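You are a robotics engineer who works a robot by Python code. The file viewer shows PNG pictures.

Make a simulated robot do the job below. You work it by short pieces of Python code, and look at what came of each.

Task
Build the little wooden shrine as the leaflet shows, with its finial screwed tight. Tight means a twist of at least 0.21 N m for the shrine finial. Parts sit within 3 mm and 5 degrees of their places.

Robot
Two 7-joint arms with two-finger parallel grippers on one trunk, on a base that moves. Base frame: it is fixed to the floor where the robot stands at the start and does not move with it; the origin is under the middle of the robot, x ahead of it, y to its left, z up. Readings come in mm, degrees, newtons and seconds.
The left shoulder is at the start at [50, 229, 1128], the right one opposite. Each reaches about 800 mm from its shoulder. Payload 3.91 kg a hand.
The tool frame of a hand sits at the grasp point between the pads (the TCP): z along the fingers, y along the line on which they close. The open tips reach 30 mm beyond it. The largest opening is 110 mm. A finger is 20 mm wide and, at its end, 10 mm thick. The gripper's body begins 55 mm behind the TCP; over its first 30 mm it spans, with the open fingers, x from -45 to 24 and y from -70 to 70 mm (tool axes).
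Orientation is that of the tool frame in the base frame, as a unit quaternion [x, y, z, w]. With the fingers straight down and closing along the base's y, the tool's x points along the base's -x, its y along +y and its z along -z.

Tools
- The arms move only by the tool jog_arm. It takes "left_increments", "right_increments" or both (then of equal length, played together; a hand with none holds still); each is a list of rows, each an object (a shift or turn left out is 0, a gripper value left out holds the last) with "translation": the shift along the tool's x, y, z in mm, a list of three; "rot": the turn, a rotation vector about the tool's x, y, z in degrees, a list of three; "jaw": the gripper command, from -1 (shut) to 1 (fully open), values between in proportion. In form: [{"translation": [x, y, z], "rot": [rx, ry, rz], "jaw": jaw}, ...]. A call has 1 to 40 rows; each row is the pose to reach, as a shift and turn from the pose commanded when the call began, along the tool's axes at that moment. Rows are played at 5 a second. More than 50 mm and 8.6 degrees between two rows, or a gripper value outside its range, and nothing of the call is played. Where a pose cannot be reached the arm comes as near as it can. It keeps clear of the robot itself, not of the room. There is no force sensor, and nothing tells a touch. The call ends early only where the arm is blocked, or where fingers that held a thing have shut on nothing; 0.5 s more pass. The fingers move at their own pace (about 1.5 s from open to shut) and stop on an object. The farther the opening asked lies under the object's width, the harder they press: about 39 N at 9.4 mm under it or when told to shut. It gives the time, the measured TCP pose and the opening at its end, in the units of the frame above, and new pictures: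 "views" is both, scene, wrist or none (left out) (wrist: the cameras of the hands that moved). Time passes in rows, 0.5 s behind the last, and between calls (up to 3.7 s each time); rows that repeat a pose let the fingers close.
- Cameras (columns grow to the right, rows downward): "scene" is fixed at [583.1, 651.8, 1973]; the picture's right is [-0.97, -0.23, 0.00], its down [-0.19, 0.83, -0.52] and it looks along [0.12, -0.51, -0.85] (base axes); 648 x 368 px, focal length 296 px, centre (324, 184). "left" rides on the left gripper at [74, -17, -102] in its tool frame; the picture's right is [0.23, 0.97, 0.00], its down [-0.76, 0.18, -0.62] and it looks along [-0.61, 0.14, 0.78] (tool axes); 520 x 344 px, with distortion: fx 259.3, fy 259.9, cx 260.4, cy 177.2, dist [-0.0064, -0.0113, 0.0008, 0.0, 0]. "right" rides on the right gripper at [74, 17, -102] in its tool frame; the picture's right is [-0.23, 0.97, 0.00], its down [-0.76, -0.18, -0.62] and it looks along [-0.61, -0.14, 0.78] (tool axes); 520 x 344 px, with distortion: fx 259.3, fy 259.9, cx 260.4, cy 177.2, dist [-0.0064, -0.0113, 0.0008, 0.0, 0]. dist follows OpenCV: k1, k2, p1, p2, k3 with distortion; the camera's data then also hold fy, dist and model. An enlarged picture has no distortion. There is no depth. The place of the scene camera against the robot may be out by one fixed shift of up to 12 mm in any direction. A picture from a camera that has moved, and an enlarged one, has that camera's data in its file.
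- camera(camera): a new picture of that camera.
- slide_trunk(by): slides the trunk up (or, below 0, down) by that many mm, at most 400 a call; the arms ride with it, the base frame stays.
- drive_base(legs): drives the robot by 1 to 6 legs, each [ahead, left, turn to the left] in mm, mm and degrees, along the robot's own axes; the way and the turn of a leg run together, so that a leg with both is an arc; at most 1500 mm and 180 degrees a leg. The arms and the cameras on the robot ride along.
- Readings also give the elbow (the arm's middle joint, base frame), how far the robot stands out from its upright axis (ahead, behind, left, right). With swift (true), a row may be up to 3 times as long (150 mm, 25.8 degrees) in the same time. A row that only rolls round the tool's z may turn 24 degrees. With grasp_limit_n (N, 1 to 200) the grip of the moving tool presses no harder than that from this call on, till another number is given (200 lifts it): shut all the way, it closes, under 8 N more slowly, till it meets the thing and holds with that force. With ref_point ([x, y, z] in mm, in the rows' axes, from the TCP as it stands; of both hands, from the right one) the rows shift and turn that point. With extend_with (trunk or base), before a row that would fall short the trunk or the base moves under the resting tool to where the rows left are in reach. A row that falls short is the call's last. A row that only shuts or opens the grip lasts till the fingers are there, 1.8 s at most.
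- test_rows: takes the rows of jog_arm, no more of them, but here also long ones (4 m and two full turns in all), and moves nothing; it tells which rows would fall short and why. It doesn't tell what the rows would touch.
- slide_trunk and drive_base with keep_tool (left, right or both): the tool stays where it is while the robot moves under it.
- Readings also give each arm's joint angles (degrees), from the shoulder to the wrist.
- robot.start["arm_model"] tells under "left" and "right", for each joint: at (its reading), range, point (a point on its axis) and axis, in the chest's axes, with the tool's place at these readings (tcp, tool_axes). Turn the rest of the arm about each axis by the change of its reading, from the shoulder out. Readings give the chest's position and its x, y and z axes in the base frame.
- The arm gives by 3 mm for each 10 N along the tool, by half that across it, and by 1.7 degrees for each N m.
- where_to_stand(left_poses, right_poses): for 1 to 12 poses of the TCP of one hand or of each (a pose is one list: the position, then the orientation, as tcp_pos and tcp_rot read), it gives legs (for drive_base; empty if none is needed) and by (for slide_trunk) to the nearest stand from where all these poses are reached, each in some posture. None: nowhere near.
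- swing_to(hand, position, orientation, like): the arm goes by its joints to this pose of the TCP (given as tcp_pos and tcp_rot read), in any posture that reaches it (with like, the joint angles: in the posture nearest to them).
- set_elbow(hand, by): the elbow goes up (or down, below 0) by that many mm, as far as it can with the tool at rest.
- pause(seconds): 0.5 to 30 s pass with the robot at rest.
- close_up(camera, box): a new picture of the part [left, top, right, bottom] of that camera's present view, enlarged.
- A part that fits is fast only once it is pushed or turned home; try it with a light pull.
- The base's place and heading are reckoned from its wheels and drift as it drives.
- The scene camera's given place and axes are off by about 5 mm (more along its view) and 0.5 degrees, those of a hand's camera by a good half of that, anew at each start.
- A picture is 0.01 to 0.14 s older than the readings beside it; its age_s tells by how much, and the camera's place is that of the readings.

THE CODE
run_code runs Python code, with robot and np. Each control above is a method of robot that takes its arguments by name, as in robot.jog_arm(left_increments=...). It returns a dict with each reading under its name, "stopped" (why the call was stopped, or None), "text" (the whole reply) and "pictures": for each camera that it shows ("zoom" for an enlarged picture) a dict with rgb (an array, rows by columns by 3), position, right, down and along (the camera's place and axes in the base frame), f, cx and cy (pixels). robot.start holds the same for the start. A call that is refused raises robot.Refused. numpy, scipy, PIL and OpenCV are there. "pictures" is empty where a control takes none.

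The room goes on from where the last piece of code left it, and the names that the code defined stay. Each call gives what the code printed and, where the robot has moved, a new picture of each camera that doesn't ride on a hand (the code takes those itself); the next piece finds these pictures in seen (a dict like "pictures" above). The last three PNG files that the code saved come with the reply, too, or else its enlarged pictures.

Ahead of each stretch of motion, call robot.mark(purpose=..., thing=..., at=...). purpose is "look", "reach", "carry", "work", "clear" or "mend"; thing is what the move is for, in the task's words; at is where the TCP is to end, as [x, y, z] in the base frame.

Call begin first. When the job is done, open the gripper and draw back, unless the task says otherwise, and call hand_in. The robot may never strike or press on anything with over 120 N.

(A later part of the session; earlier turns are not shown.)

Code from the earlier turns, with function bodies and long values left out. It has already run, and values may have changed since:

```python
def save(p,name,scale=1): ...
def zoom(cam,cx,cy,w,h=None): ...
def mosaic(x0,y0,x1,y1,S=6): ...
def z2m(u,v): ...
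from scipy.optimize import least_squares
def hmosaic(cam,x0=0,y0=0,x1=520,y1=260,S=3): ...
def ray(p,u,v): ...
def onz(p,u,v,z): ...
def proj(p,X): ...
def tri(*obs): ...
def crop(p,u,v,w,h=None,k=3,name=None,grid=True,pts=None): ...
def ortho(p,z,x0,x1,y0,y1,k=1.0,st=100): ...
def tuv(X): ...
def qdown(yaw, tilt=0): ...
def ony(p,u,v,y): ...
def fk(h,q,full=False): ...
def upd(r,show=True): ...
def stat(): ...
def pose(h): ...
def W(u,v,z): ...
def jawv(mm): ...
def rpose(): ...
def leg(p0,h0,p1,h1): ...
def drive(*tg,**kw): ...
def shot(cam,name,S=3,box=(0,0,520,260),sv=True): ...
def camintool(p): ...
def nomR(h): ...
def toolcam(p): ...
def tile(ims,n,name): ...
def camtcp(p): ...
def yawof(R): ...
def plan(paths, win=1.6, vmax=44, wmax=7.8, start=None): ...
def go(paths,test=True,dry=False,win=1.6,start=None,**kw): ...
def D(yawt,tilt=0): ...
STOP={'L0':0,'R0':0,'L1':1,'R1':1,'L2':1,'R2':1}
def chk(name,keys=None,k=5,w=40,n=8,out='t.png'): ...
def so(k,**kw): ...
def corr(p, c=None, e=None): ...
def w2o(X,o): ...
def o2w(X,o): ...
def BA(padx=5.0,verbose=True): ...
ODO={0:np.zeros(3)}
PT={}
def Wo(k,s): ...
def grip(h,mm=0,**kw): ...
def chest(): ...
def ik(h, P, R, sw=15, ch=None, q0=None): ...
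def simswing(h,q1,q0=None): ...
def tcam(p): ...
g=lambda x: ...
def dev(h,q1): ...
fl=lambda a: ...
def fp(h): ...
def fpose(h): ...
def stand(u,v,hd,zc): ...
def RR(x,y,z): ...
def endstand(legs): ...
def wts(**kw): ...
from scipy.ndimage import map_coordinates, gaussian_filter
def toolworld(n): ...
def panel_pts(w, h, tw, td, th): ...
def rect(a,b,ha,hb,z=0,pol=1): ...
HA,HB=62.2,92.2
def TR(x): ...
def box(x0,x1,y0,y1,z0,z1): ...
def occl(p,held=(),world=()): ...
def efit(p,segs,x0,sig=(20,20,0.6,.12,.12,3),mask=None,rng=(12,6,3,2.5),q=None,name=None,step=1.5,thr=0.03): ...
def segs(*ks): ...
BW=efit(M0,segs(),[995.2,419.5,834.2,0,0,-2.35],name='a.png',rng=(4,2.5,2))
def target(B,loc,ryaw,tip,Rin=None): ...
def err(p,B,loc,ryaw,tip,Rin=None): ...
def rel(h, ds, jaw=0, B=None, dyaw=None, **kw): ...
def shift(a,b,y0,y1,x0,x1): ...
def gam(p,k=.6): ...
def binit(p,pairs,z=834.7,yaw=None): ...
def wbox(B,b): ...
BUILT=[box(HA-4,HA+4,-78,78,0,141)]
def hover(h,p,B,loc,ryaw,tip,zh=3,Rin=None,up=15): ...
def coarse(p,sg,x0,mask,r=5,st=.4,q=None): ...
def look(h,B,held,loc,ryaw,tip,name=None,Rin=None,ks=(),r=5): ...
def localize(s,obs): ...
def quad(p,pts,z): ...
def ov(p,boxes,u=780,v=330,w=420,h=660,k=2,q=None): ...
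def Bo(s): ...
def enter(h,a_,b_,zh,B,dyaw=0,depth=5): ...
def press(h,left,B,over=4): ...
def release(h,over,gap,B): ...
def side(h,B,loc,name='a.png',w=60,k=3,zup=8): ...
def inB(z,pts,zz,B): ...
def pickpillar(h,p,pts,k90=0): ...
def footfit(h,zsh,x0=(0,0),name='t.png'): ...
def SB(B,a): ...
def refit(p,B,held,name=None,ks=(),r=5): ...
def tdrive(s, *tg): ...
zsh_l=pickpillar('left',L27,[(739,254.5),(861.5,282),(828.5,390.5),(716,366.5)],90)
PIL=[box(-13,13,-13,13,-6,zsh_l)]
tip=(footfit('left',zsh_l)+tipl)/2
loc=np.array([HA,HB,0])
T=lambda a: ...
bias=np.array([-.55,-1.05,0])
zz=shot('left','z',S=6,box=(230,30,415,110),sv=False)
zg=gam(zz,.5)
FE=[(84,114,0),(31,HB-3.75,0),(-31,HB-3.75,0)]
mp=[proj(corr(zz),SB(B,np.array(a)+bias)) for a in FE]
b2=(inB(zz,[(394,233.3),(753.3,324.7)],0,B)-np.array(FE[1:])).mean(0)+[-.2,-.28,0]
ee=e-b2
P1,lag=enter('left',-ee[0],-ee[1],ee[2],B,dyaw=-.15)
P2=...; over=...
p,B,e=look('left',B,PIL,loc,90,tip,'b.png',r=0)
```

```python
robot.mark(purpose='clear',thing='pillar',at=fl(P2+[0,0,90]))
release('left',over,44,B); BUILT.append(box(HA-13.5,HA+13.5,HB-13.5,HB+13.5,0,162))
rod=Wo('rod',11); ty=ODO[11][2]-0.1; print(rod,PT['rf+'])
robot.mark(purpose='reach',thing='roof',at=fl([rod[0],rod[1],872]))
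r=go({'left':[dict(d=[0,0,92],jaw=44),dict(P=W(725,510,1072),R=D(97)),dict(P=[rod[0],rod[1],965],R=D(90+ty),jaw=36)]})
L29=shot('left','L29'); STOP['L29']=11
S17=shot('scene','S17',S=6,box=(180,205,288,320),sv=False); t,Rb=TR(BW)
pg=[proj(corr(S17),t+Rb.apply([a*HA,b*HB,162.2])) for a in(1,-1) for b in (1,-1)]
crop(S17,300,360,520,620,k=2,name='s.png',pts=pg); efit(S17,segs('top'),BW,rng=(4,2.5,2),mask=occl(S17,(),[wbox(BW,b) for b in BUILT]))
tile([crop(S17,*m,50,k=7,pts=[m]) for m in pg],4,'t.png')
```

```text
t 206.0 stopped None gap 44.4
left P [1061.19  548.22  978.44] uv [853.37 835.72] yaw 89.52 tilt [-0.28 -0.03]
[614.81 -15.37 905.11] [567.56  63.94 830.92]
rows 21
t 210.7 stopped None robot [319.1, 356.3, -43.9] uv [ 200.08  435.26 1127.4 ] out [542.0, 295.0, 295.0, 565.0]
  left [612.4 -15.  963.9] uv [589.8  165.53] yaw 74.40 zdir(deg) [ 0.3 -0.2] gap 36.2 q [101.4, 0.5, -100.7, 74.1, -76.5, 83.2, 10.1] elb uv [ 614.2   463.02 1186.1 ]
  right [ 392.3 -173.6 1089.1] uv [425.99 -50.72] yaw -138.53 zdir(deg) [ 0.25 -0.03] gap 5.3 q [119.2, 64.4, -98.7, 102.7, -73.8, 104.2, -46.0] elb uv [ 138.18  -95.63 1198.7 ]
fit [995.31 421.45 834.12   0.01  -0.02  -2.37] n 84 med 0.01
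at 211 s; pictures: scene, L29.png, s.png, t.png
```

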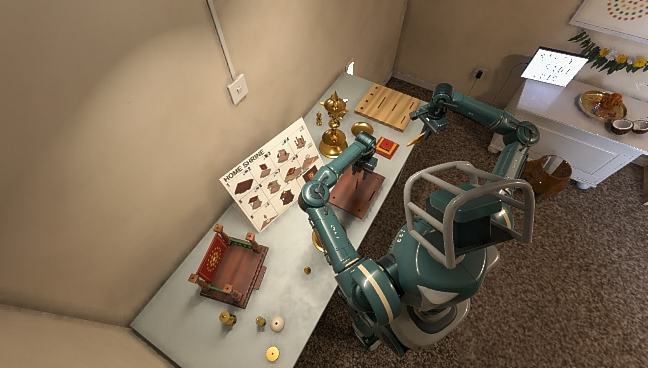

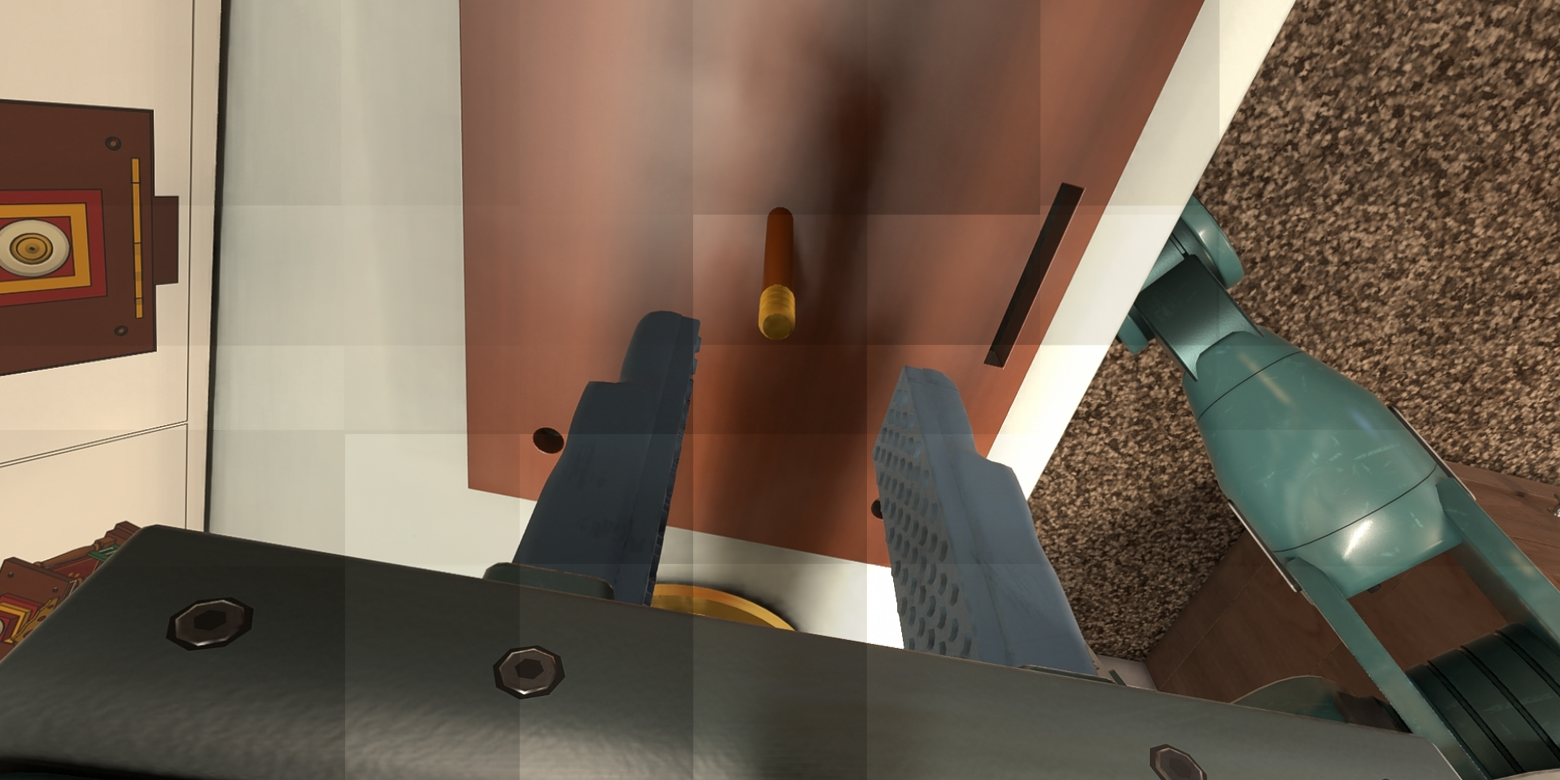

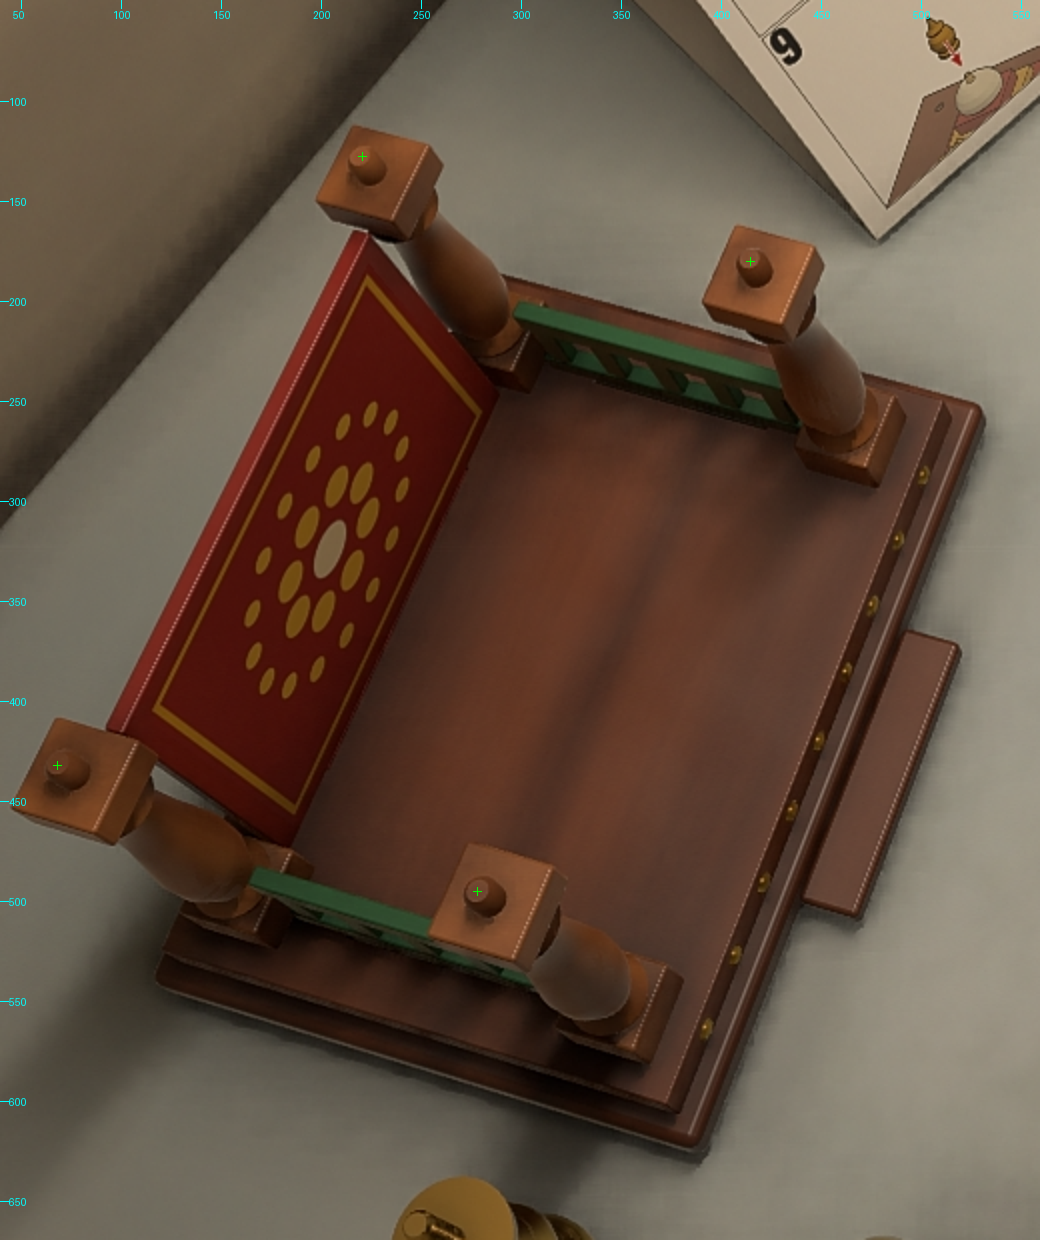

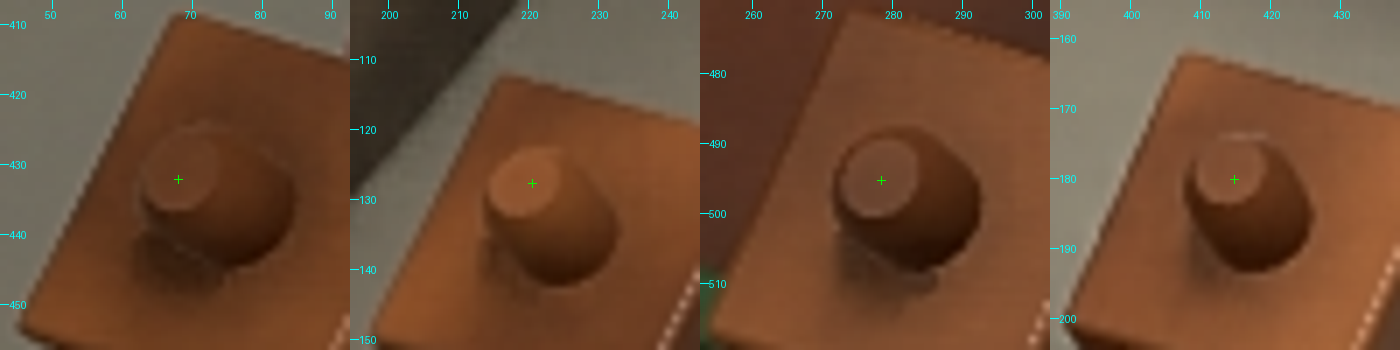

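```python
print({k:np.round(v,1) for k,v in PT.items()})
crop(L29,780,390,1560,780,k=1,name='a.png')
```

```text
{'dish': array([ 628.9, -403.9,  801.2]), 'star': array([ 781.2, -502.5,  799.6]), 'p2peg': array([ 637.4, -609.3,  985.2]), 'p3peg': array([ 618.9, -668.2,  985.1]), 'p2f-': array([ 621. , -617.2,  973.2]), 'p2f+': array([ 629. , -593.3,  973. ]), 'p2b+': array([ 653.4, -600.7,  973. ]), 'p2b-': array([ 645.9, -624.7,  973.2]), 'p3f+': array([ 610.6, -652.4,  973.1]), 'p3b+': array([ 634.9, -659.8,  973.1]), 'pantf+': array([ 576.9, -542.2,  963. ]), 'pantb+': array([ 582.2, -543.7,  963. ]), 'pantf-': array([ 531.4, -688.8,  963. ]), 'stb-': array([ 527.7, -389. ,  808.8]), 'stb+': array([ 563.2, -291.8,  808.8]), 'rf-': array([ 512.9, -111.8,  830.9]), 'rf+': array([567.6,  63.9, 830.9]), 'rb+': array([686. ,  27. , 830.9]), 'rod': array([599.5, -42.5, 905.1]), 'rcb+': array([720.9,  45.5, 830.9]), 'rcf+': array([549.1,  98.4, 831. ]), 'rcb-': array([ 649.5, -183.5,  830.9]), 'disc': array([764.7, 656.8, 812.7]), 'stud': array([669. , 195.9, 872.3]), 'sl1': array([513.1, -45.5, 830.9]), 'sl2': array([519.6, -47.5, 831. ]), 'tc': array([ 263.2, -685.3,  797.8]), 'trf+': array([ 422.3, -442.7,  823. ]), 'trf-': array([ 347.8, -680.9,  823. ]), 'trb+': array([ 694. , -527.8,  823.1]), 'r1f+': array([ 406.7, -583.1,  870.7]), 'r1b+': array([ 411.9, -585. ,  871. ]), 'r1f-': array([ 379.2, -671.9,  870.9]), 'r1b-': array([ 384.3, -673.4,  870.9]), 'rb-': array([ 631. , -148.6,  830.9]), 'stf-': array([ 430.2, -354. ,  808.7]), 'stf+': array([ 465.6, -256.6,  808.8]), 'cr-f': array([ 458.8, -668.6,  834.5]), 'cr-b': array([ 464.1, -670.1,  835.2]), 'bs-b': array([1059.2,  366.2,  834.2]), 'bs-f': array([1052.1,  366.1,  834.2]), 'bs+b': array([1062.9,  467.5,  834.2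]), 'bs+f': array([1056.3,  467.8,  834.2]), 'hb+1': array([1068.5,  501.7,  834.2]), 'hb+2': array([1053.8,  502.1,  834.2]), 'hb+3': array([1053.9,  516.9,  834.2]), 'hb+4': array([1068.9,  516.6,  834.2]), 'hf-3': array([921.8, 337.8, 834.2]), 'hf-4': array([937.6, 337.1, 834.1]), 'hf-1': array([936.7, 321.9, 834.2]), 'hf-2': array([921.4, 322.7, 834.2]), 'domeh': array([778.1, 565.7, 828.4]), 'p4peg': array([ 600.3, -727.2,  985. ]), 'p1peg': array([ 656. , -550.3,  985.2]), 'Hf-': array([929.3, 330. , 834.1]), 'Hf+': array([937. , 514.2, 834.1]), 'Hb-': array([1053.6,  324.8,  834.1]), 'Hb+': array([1061.3,  509.1,  834.2]), 'Cb-': array([1074.5,  302.1,  834.1]), 'Cf-': array([906.7, 309.1, 834.1]), 'Cf+': array([916.1, 536.9, 834.1]), 'Cb+': array([1084. ,  530. ,  834.2]), 'hb-c': array([1060.9,  316.9,  834.1])}
at 211 s; pictures: a.png
```

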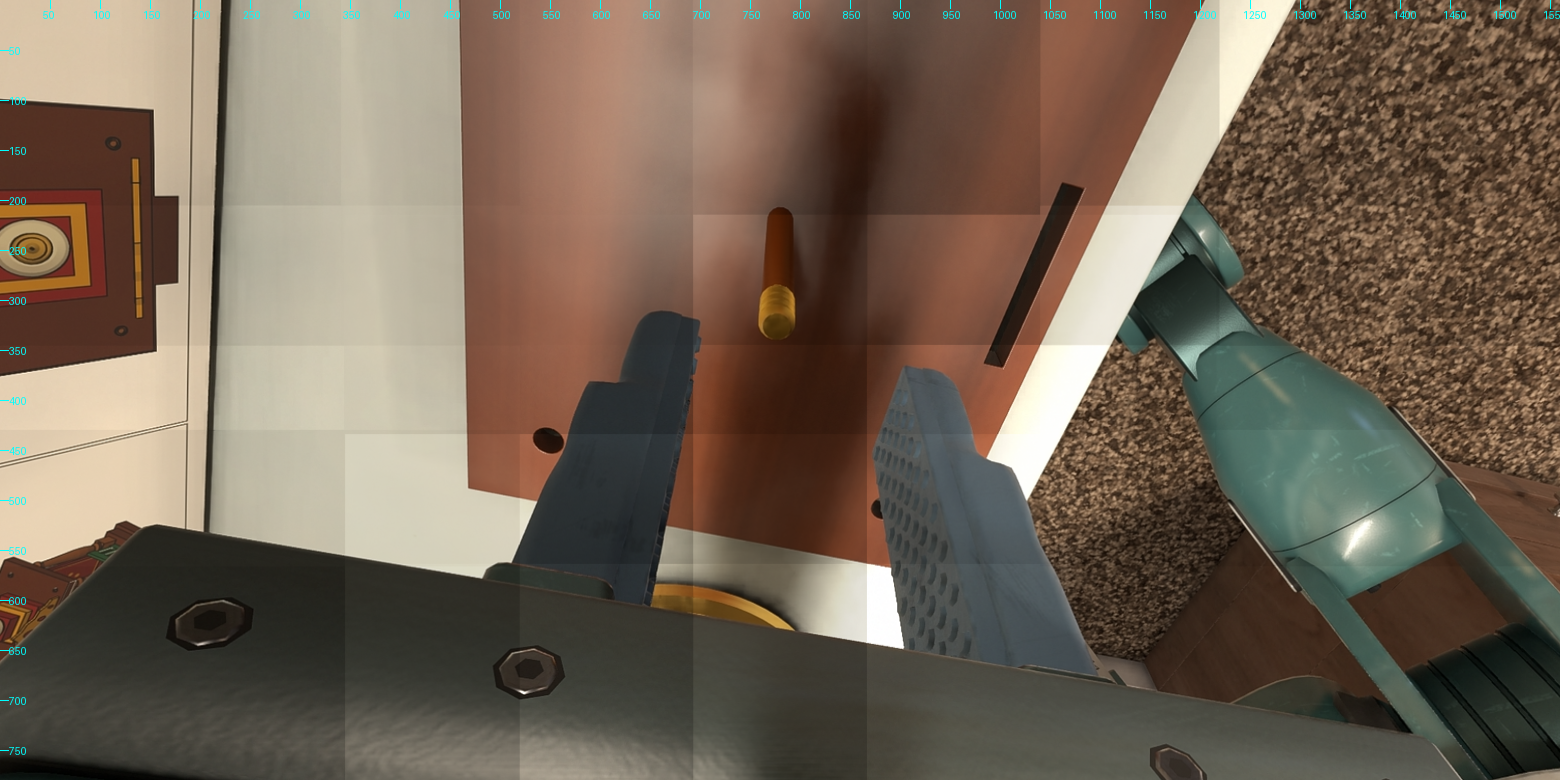

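```python
q=corr(L29)
print('rod top',onz(q,777,325,905.1),'foot',onz(q,780,218,830.9),'pred',Wo('rod',11))
print('hole b+',onz(q,548,440,830.9),Wo('rb+',11)); print('corner',onz(q,468,488,830.9),Wo('rcb+',11))
for a in [(1062,182),(1084,188),(1003,367),(984,363)]: print(onz(q,*a,830.9))
e1=onz(q,460,0,830.9)-onz(q,468,488,830.9); print('back edge yaw',np.degrees(np.arctan2(e1[1],e1[0]))+90)
e1=onz(q,1205,0,830.9)-onz(q,986,452,830.9); print('front edge yaw',np.degrees(np.arctan2(e1[1],e1[0]))+90)
print(camtcp(L29)[0])
tile([crop(gam(L29,.7),778,270,160,160,k=5),crop(gam(L29,.7),520,460,160,160,k=5)],2,'a.png')
s=robot.camera(camera='scene')['pictures']['scene']; save(s,'b.png',2)
```

```text
rod top [614.16 -13.61 905.1 ] foot [614.11 -13.99 830.9 ] pred [614.81 -15.37 905.11]
hole b+ [698.94  58.48 830.9 ] [699.1   56.73 830.91]
corner [733.25  77.96 830.9 ] [733.4   76.33 830.94]
[534.1  -20.75 830.9 ]
[527.58 -18.89 830.9 ]
[542.92  36.12 830.9 ]
[549.31  34.45 830.9 ]
back edge yaw -15.7075362082318
front edge yaw -16.10698385220809
[611.2  -13.29 964.94]
at 211 s; pictures: a.png, b.png
```

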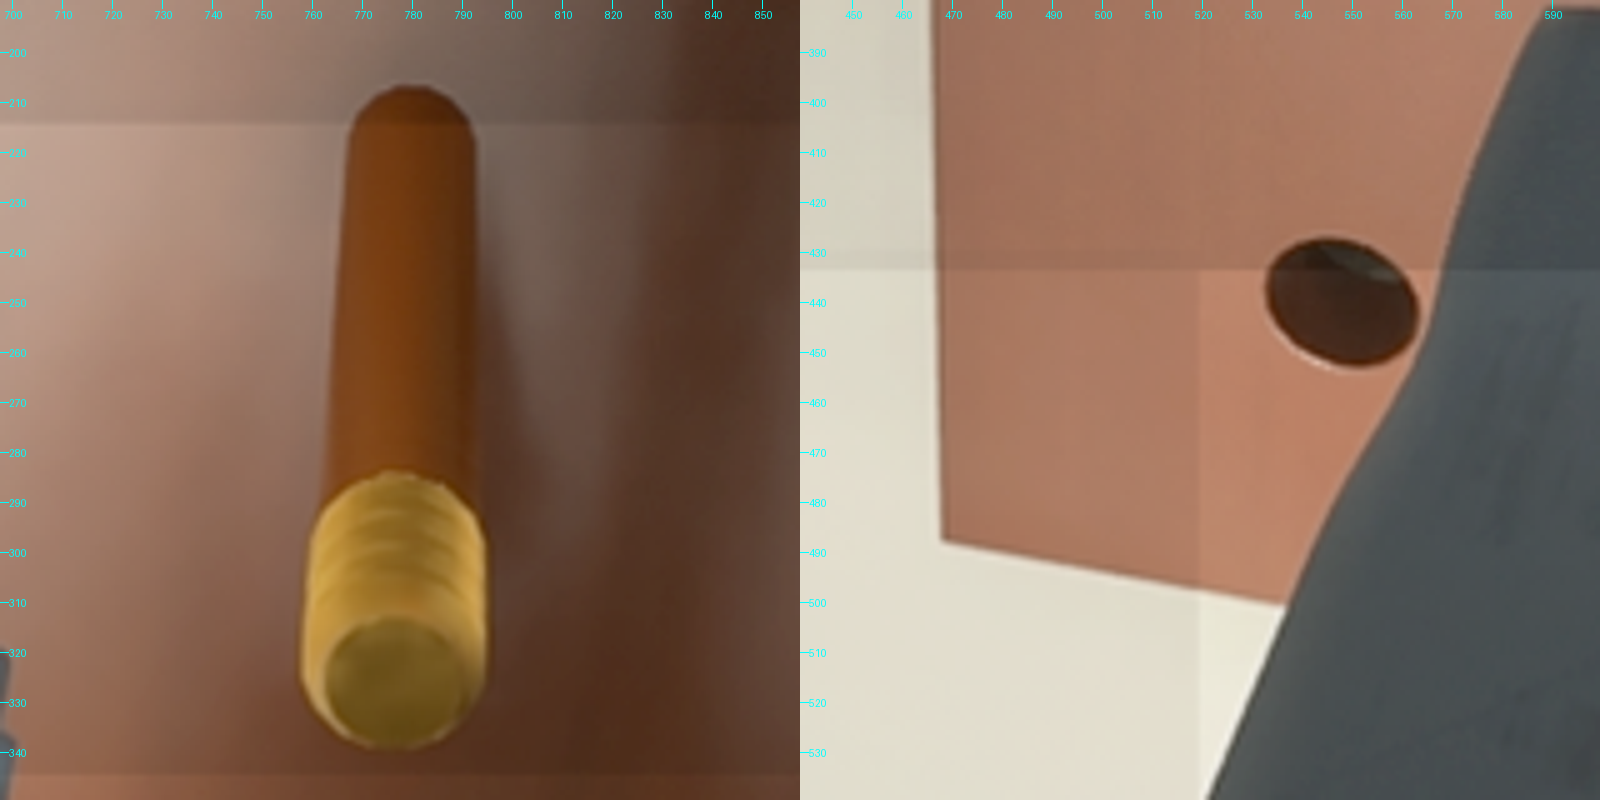

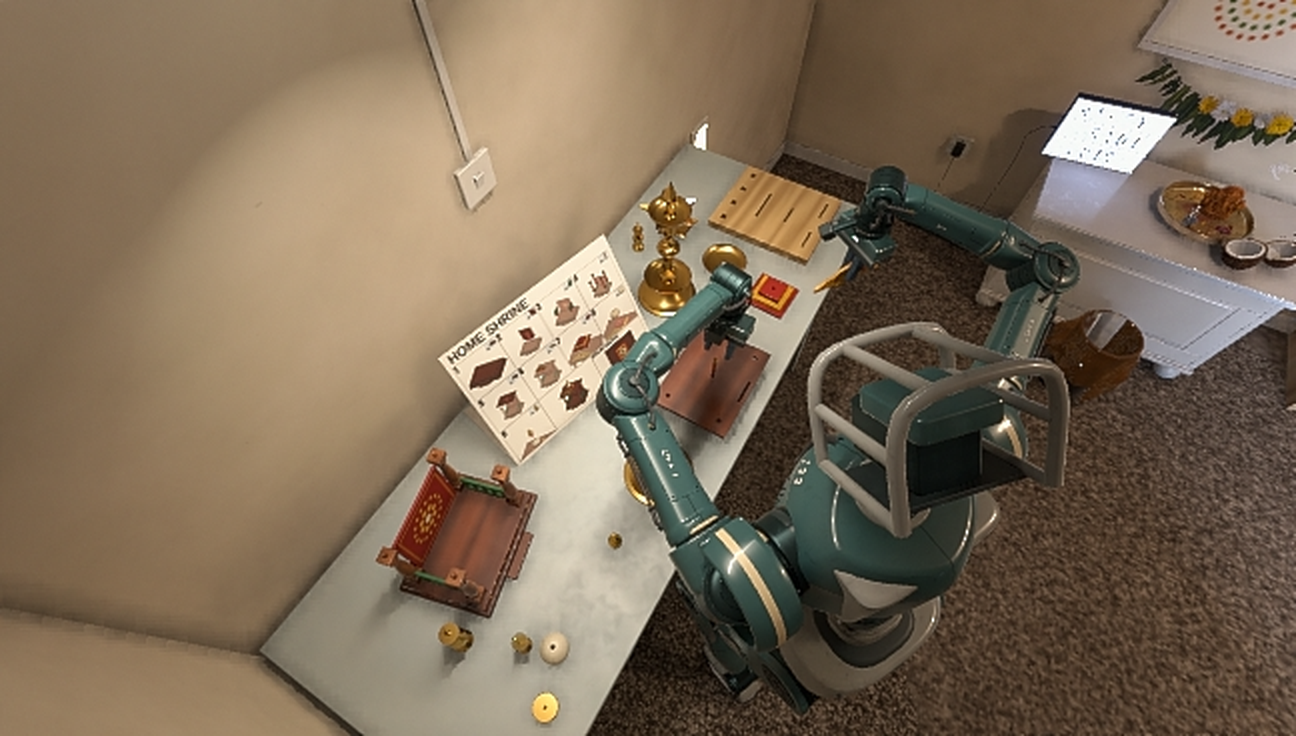

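```python
Pr=np.array([614.1,-13.8,872.])
robot.mark(purpose='reach',thing='roof',at=fl(Pr))
r=go({'left':[dict(P=Pr+[0,0,62],R=qdown(74.3),jaw=36,v=30),dict(P=Pr,v=24,jaw=24)]},start={'left':camtcp(L29)})
L30=shot('left','L30',sv=False); print(camtcp(L30)[0])
crop(gam(L30,.8),780,390,1560,780,k=1,name='a.png',pts=[proj(tcam(L30),[0,0,z]) for z in (-33,0,41)])
```

```text
rows 5
t 212.2 stopped None robot [319.1, 356.3, -43.9] uv [ 200.61  433.54 1131.7 ] out [546.0, 295.0, 295.0, 565.0]
  left [615.4 -14.7 870.1] uv [592.58 166.7 ] yaw 74.31 zdir(deg) [-0.16  0.02] gap 24.3 q [92.2, -0.7, -106.9, 72.0, -82.3, 74.5, 9.7] elb uv [ 617.08  456.37 1137.7 ]
  right [ 391.9 -174.1 1089.2] uv [425.75 -51.32] yaw -138.53 zdir(deg) [ 0.25 -0.03] gap 5.3 q [118.9, 64.6, -98.8, 102.9, -74.0, 103.8, -46.0] elb uv [ 137.78  -93.98 1202.8 ]
[614.87 -15.19 871.47]
at 212 s; pictures: scene, a.png
```

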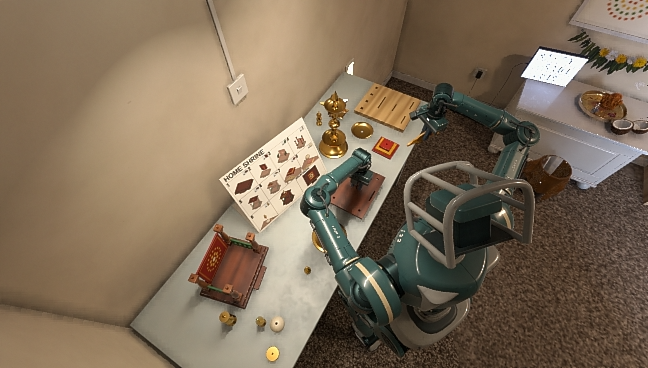

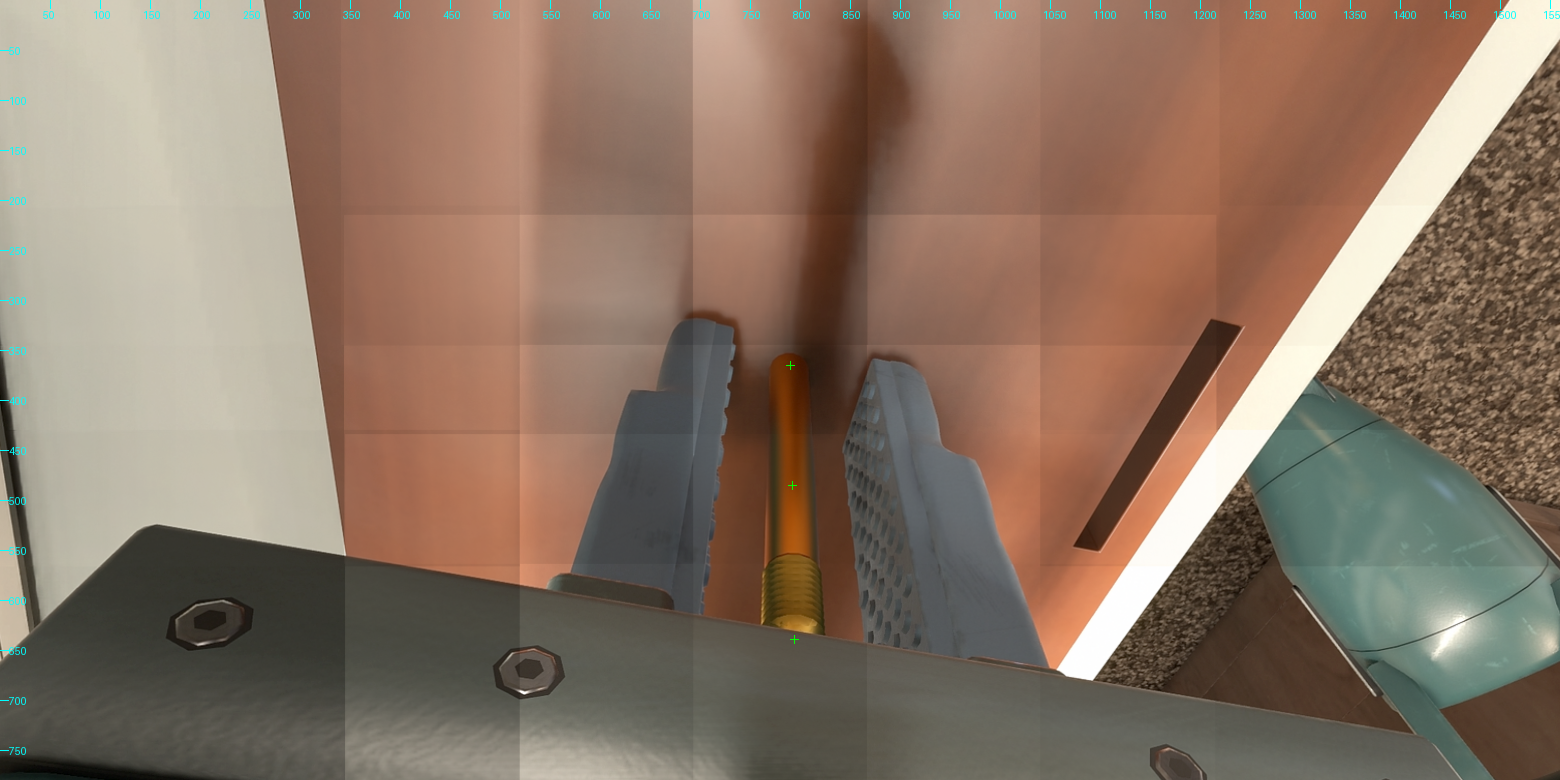

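```python
r=robot.jog_arm(left_increments=[{'jaw':-1}]*3); upd(r)
L31=shot('left','L31',sv=False)
robot.mark(purpose='carry',thing='roof',at=fl(SB(B,[0,0,201])))
r=go({'left':[dict(d=[0,0,16],v=7,jaw=0),dict(d=[0,0,60],v=24,jaw=0)]})
L32=shot('left','L32',sv=False)
tile([crop(gam(p,.8),780,390,1560,780,k=.8) for p in (L31,L32)],1,'a.png')
```

```text
t 213.3 stopped None robot [319.1, 356.3, -43.9] uv [ 200.61  433.54 1131.7 ] out [546.0, 295.0, 295.0, 565.0]
  left [615.6 -14.7 870. ] uv [592.77 166.75] yaw 74.31 zdir(deg) [-0.09 -0.07] gap 7.4 q [92.2, -0.7, -106.9, 72.1, -82.5, 74.5, 9.8] elb uv [ 617.08  456.37 1137.7 ]
  right [ 393.  -174.5 1088.8] uv [426.92 -51.38] yaw -138.53 zdir(deg) [ 0.25 -0.03] gap 5.3 q [118.8, 64.6, -98.9, 103.1, -74.1, 103.7, -46.0] elb uv [ 140.78  -97.97 1198.3 ]
rows 7
t 215.1 stopped None robot [319.1, 356.3, -43.9] uv [ 200.77  433.38 1131.7 ] out [546.0, 295.0, 295.0, 565.0]
  left [614.1 -13.6 947.5] uv [591.01 167.37] yaw 74.31 zdir(deg) [-0.16  0.02] gap 7.4 q [99.2, 0.6, -101.8, 73.8, -77.7, 81.4, 9.6] elb uv [ 616.42  463.28 1177.6 ]
  right [ 393.1 -174.7 1088.7] uv [427.07 -51.54] yaw -138.53 zdir(deg) [ 0.25 -0.03] gap 5.3 q [118.8, 64.6, -98.9, 103.1, -74.1, 103.7, -46.0] elb uv [ 140.78  -97.97 1198.3 ]
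at 215 s; pictures: scene, a.png
```

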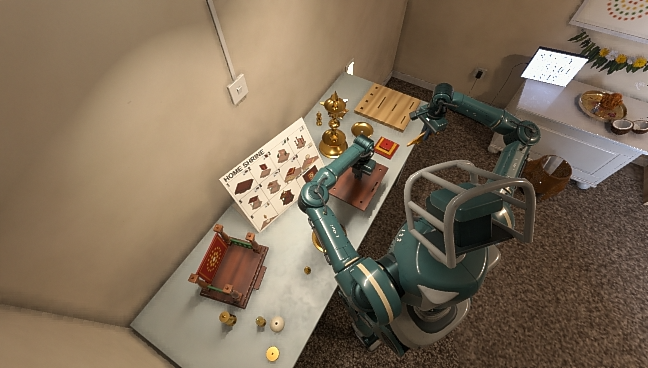

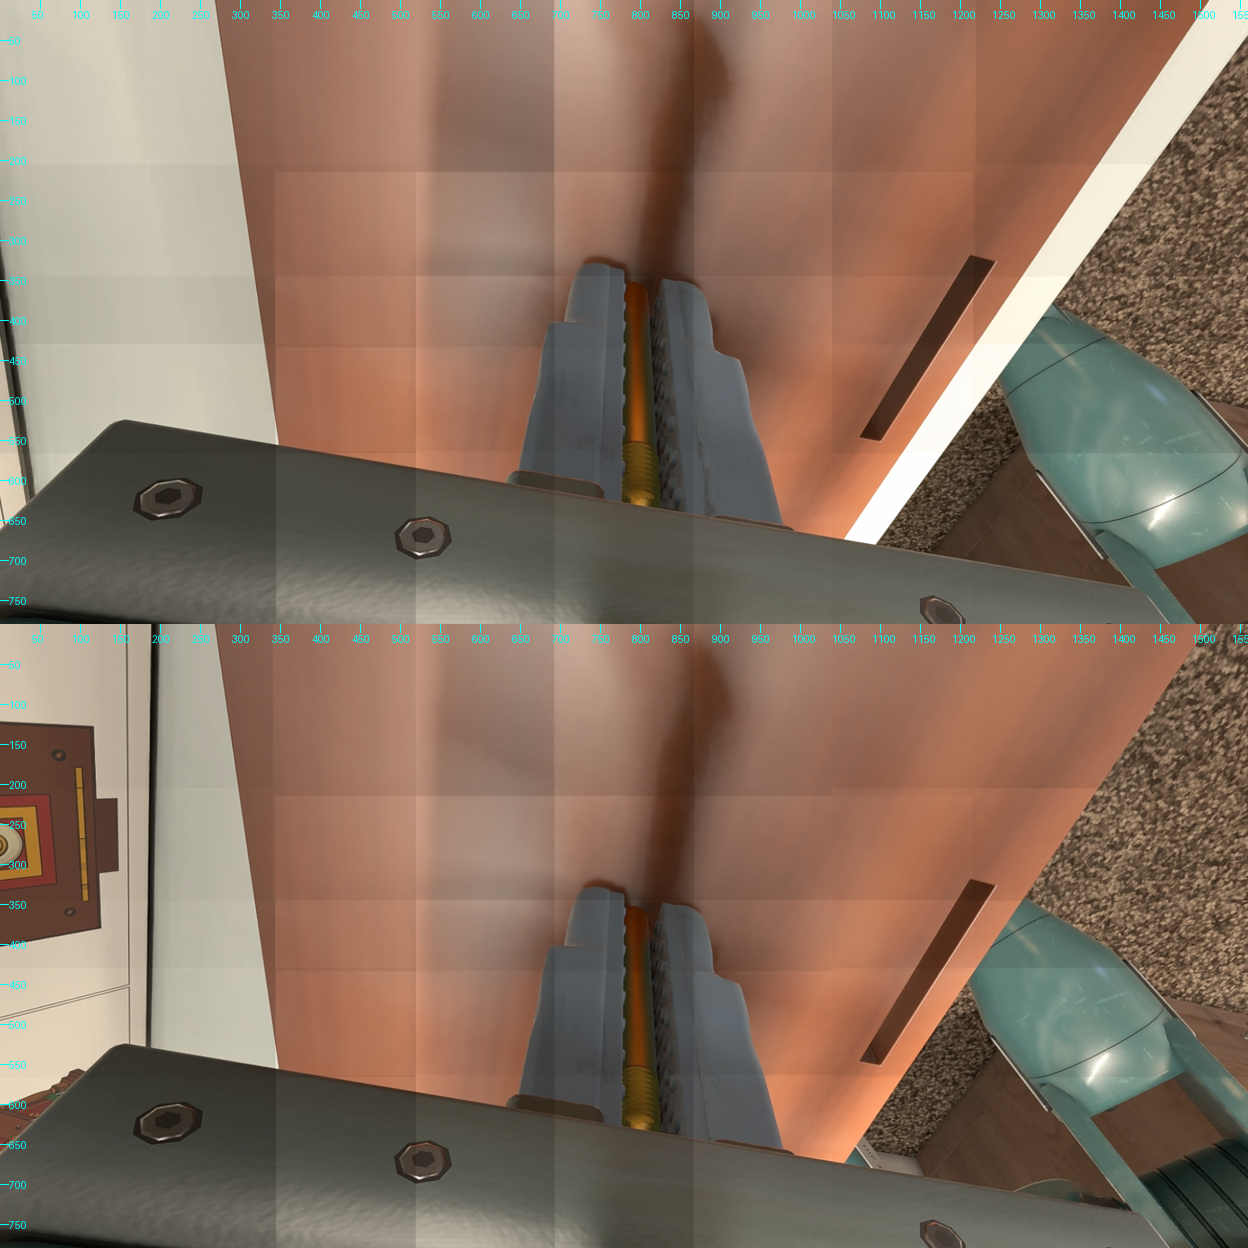

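```python
def edgepts(p,a,b,n=24,r=8,pol=0):
    I=np.log(gaussian_filter(p['rgb'].astype(np.float32),(1,1,0))+12); a=np.array(a,float); b=np.array(b,float); d=(b-a)/np.linalg.norm(b-a); nn=np.array([d[1],-d[0]]); out=[]
    s=np.arange(-r,r+.01,.25)
    for t in np.linspace(0,1,n):
        c=a+(b-a)*t; G=0
        for k in np.linspace(-4,4,9):
            pts=c+d*k+nn*s[:,None]
            G=G+np.stack([np.gradient(map_coordinates(I[...,ch],[pts[:,1],pts[:,0]],order=3,prefilter=False,mode='nearest')) for ch in range(3)],-1)
        g=np.abs(G).mean(-1) if pol==0 else (np.abs(G[:,0]-G[:,1]) if pol==2 else G.mean(-1)*pol)
        out.append((t,s[g.argmax()]))
    o=np.array(out); sol=least_squares(lambda x:x[0]+x[1]*o[:,0]-o[:,1],[np.median(o[:,1]),0],loss='cauchy',f_scale=.5)
    print('edge med res %.2f'%np.median(np.abs(sol.fun)))
    return a+nn*sol.x[0],b+nn*(sol.x[0]+sol.x[1])
zr=camtcp(L31)[0][2]-830.9; print('roof top at tool z',zr)
for p in (L31,L32):
    t=tcam(p); eb=edgepts(p,(270,8),(347,540)); ef=edgepts(p,(1488,10),(1058,645),pol=0 if p is L31 else 2)
    for zz in (40.,):
        for e in (eb,ef):
            X=[onz(t,*a,zz) for a in e]; d=X[0]-X[1]; print(X,'y at x=0: %.2f'%(X[1][1]-X[1][0]*d[1]/d[0]),'ang %.2f'%np.degrees(np.arctan2(d[1],d[0])))
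    print([onz(t,*a,40) for a in [(1213,319),(1245,327),(1100,551),(1075,546)]])
tile([crop(gam(L32,.8),1228,323,60,60,k=8),crop(gam(L32,.8),1088,545,60,60,k=8),crop(gam(L32,.8),795,360,60,60,k=8)],3,'a.png')
```

```text
roof top at tool z 40.48951123923837
edge med res 0.03
edge med res 2.18
[array([ 39.42, -89.8 ,  40.  ]), array([-66.29, -89.99,  40.  ])] y at x=0: -89.87 ang 0.10
[array([80.7 , 89.23, 40.  ]), array([-61.18,  87.39,  40.  ])] y at x=0: 88.18 ang 0.74
[array([28.09, 75.29, 40.  ]), array([28.06, 82.1 , 40.  ]), array([-29.03,  81.8 ,  40.  ]), array([-28.98,  75.41,  40.  ])]
edge med res 0.01
edge med res 3.96
[array([ 39.41, -89.81,  40.  ]), array([-66.29, -89.98,  40.  ])] y at x=0: -89.87 ang 0.09
[array([80.9, 88.1, 40. ]), array([-60.82,  86.64,  40.  ])] y at x=0: 87.26 ang 0.59
[array([28.09, 75.29, 40.  ]), array([28.06, 82.1 , 40.  ]), array([-29.03,  81.8 ,  40.  ]), array([-28.98,  75.41,  40.  ])]
at 215 s; pictures: a.png
```

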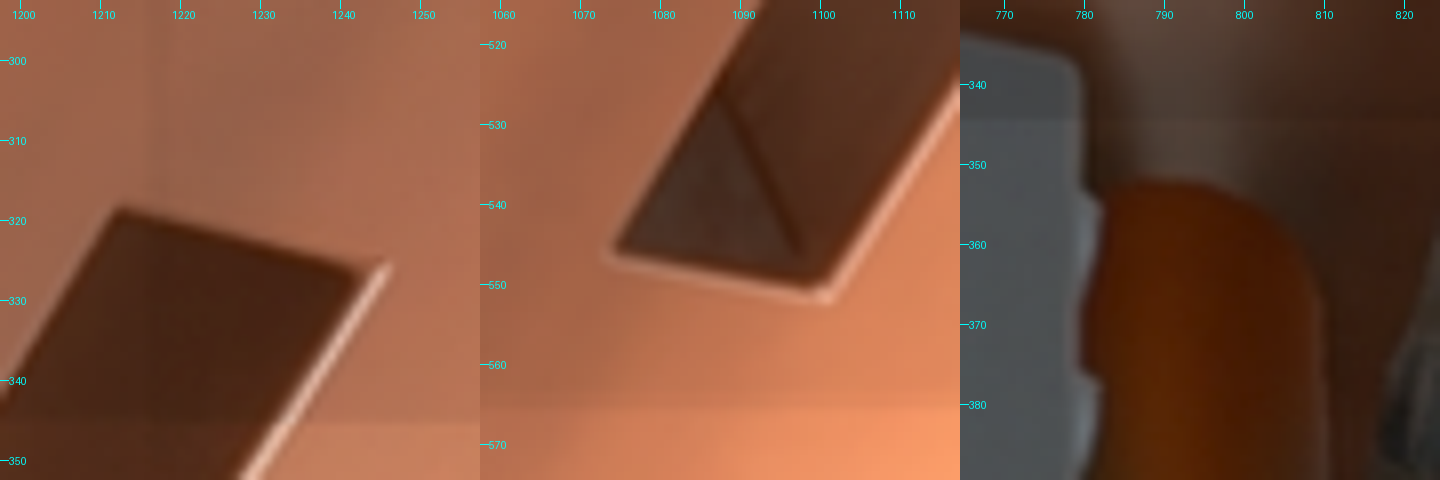

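```python
Sp=shot('scene','Sp',S=6,box=(180,205,288,320),sv=False)
pegs=[SB(BW,[sa*HA,sb*HB,162]) for sa in(-1,1) for sb in(-1,1)]
uvp=proj(corr(Sp),np.array(pegs)); print(uvp)
tile([crop(gam(Sp,.7),*u,60,60,k=8,pts=[u]) for u in uvp],2,'b.png')
tipR=np.array([-0.4,0,50.5])
P,R=target(B,[0,0,162+12],90,tipR); print(P,tuv(P),yawof(R))
P0,R0=fpose('left')
print(ik('left',P,R)[:2])
mid=P0+(P-P0)*.35; mid[2]=1075
path=[dict(P=mid,R=qdown(79),jaw=0,v=38),dict(P=P+[0,0,28]-(P-P0)*[.03,.03,0],R=R,v=42),dict(P=P,v=14)]
go({'left':path},dry=True)
```

```text
[[414.81 180.31]
 [278.38 495.44]
 [220.62 127.94]
 [ 68.05 432.23]]
[ 997.46  457.56 1059.86] [ 819.08  730.34 1059.86] 89.19675650244167
(array([ 154.9 ,   67.81, -156.22,   78.22,  -69.81,   91.19,  -49.23]), np.float64(498.53545083350286))
NOT MOVED 20 every row is in reach
at 215 s; pictures: scene, b.png
```

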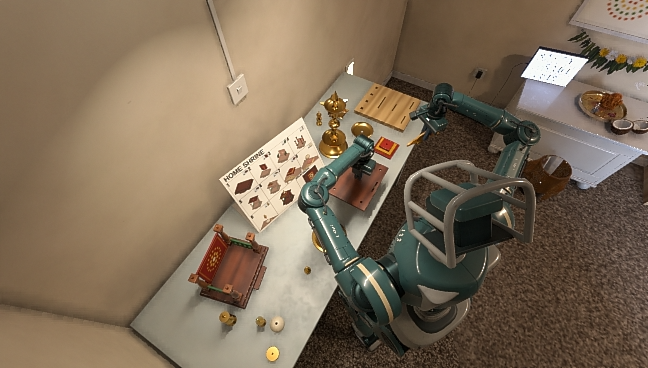

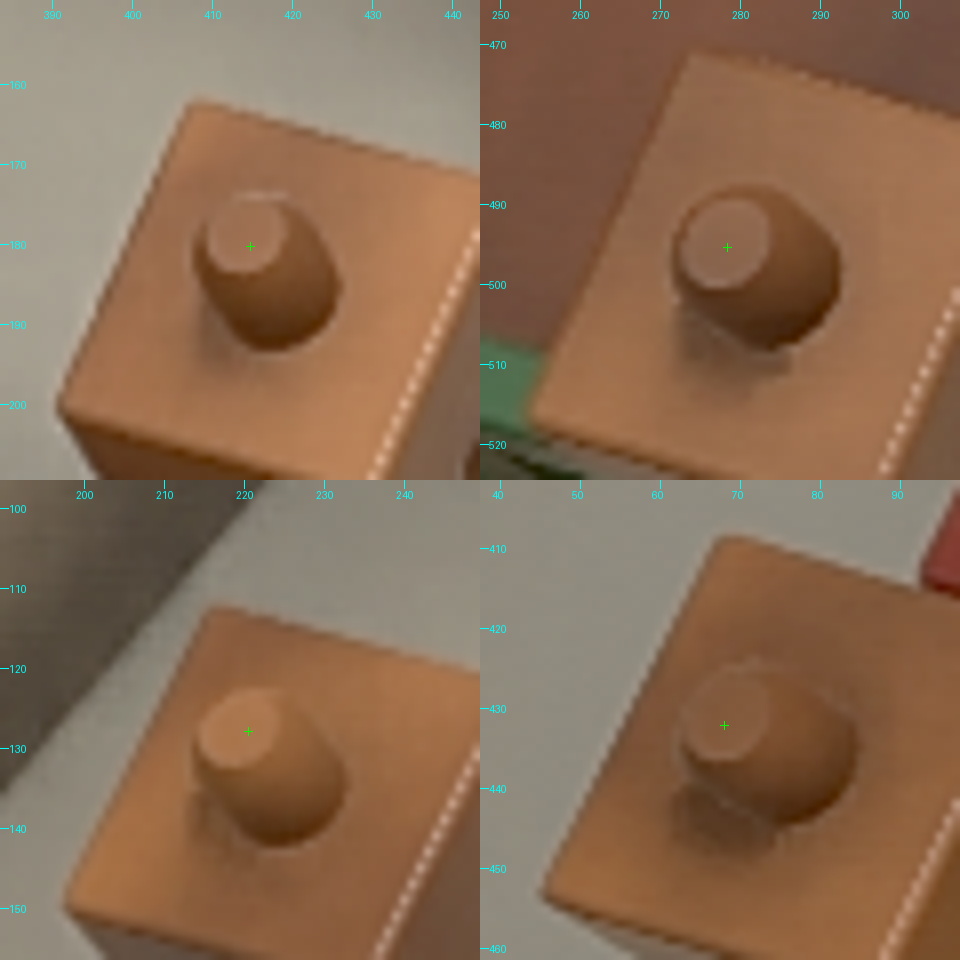

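```python
PEGUV=np.array([(413.8,178.8),(278.2,494.8),(219.5,127.6),(68.3,431.0)])
r=go({'left':path})
L33=shot('left','L33',sv=False); e=err(L33,B,[0,0,162],90,tipR)
Sr=shot('scene','Sr',S=6,box=(168,200,288,320),sv=False)
save(gam(Sr,.7),'b.png',1.7)
crop(gam(L33,.8),780,390,1560,780,k=.9,name='a.png')
```

```text
rows 20
t 220.3 stopped None robot [319.1, 356.3, -43.9] uv [ 201.47  434.85 1127.7 ] out [508.0, 295.0, 598.0, 564.0]
  left [ 997.5  456.1 1061.5] uv [819.55 728.96] yaw 89.03 zdir(deg) [-0.08 -0.08] gap 7.4 q [117.2, 77.0, -101.0, 78.0, -87.2, 106.3, -46.1] elb uv [ 557.27  844.42 1164.6 ]
  right [ 393.4 -174.5 1088.8] uv [427.3  -51.26] yaw -138.53 zdir(deg) [ 0.25 -0.03] gap 5.3 q [119.1, 64.4, -98.7, 102.7, -73.8, 104.1, -46.0] elb uv [ 141.31  -94.57 1199.7 ]
tip error (a,b,z) [ 0.23 -1.03 12.94] yaw err -0.09 tilt [ 0.09 -0.22]
at 220 s; pictures: scene, b.png, a.png
```

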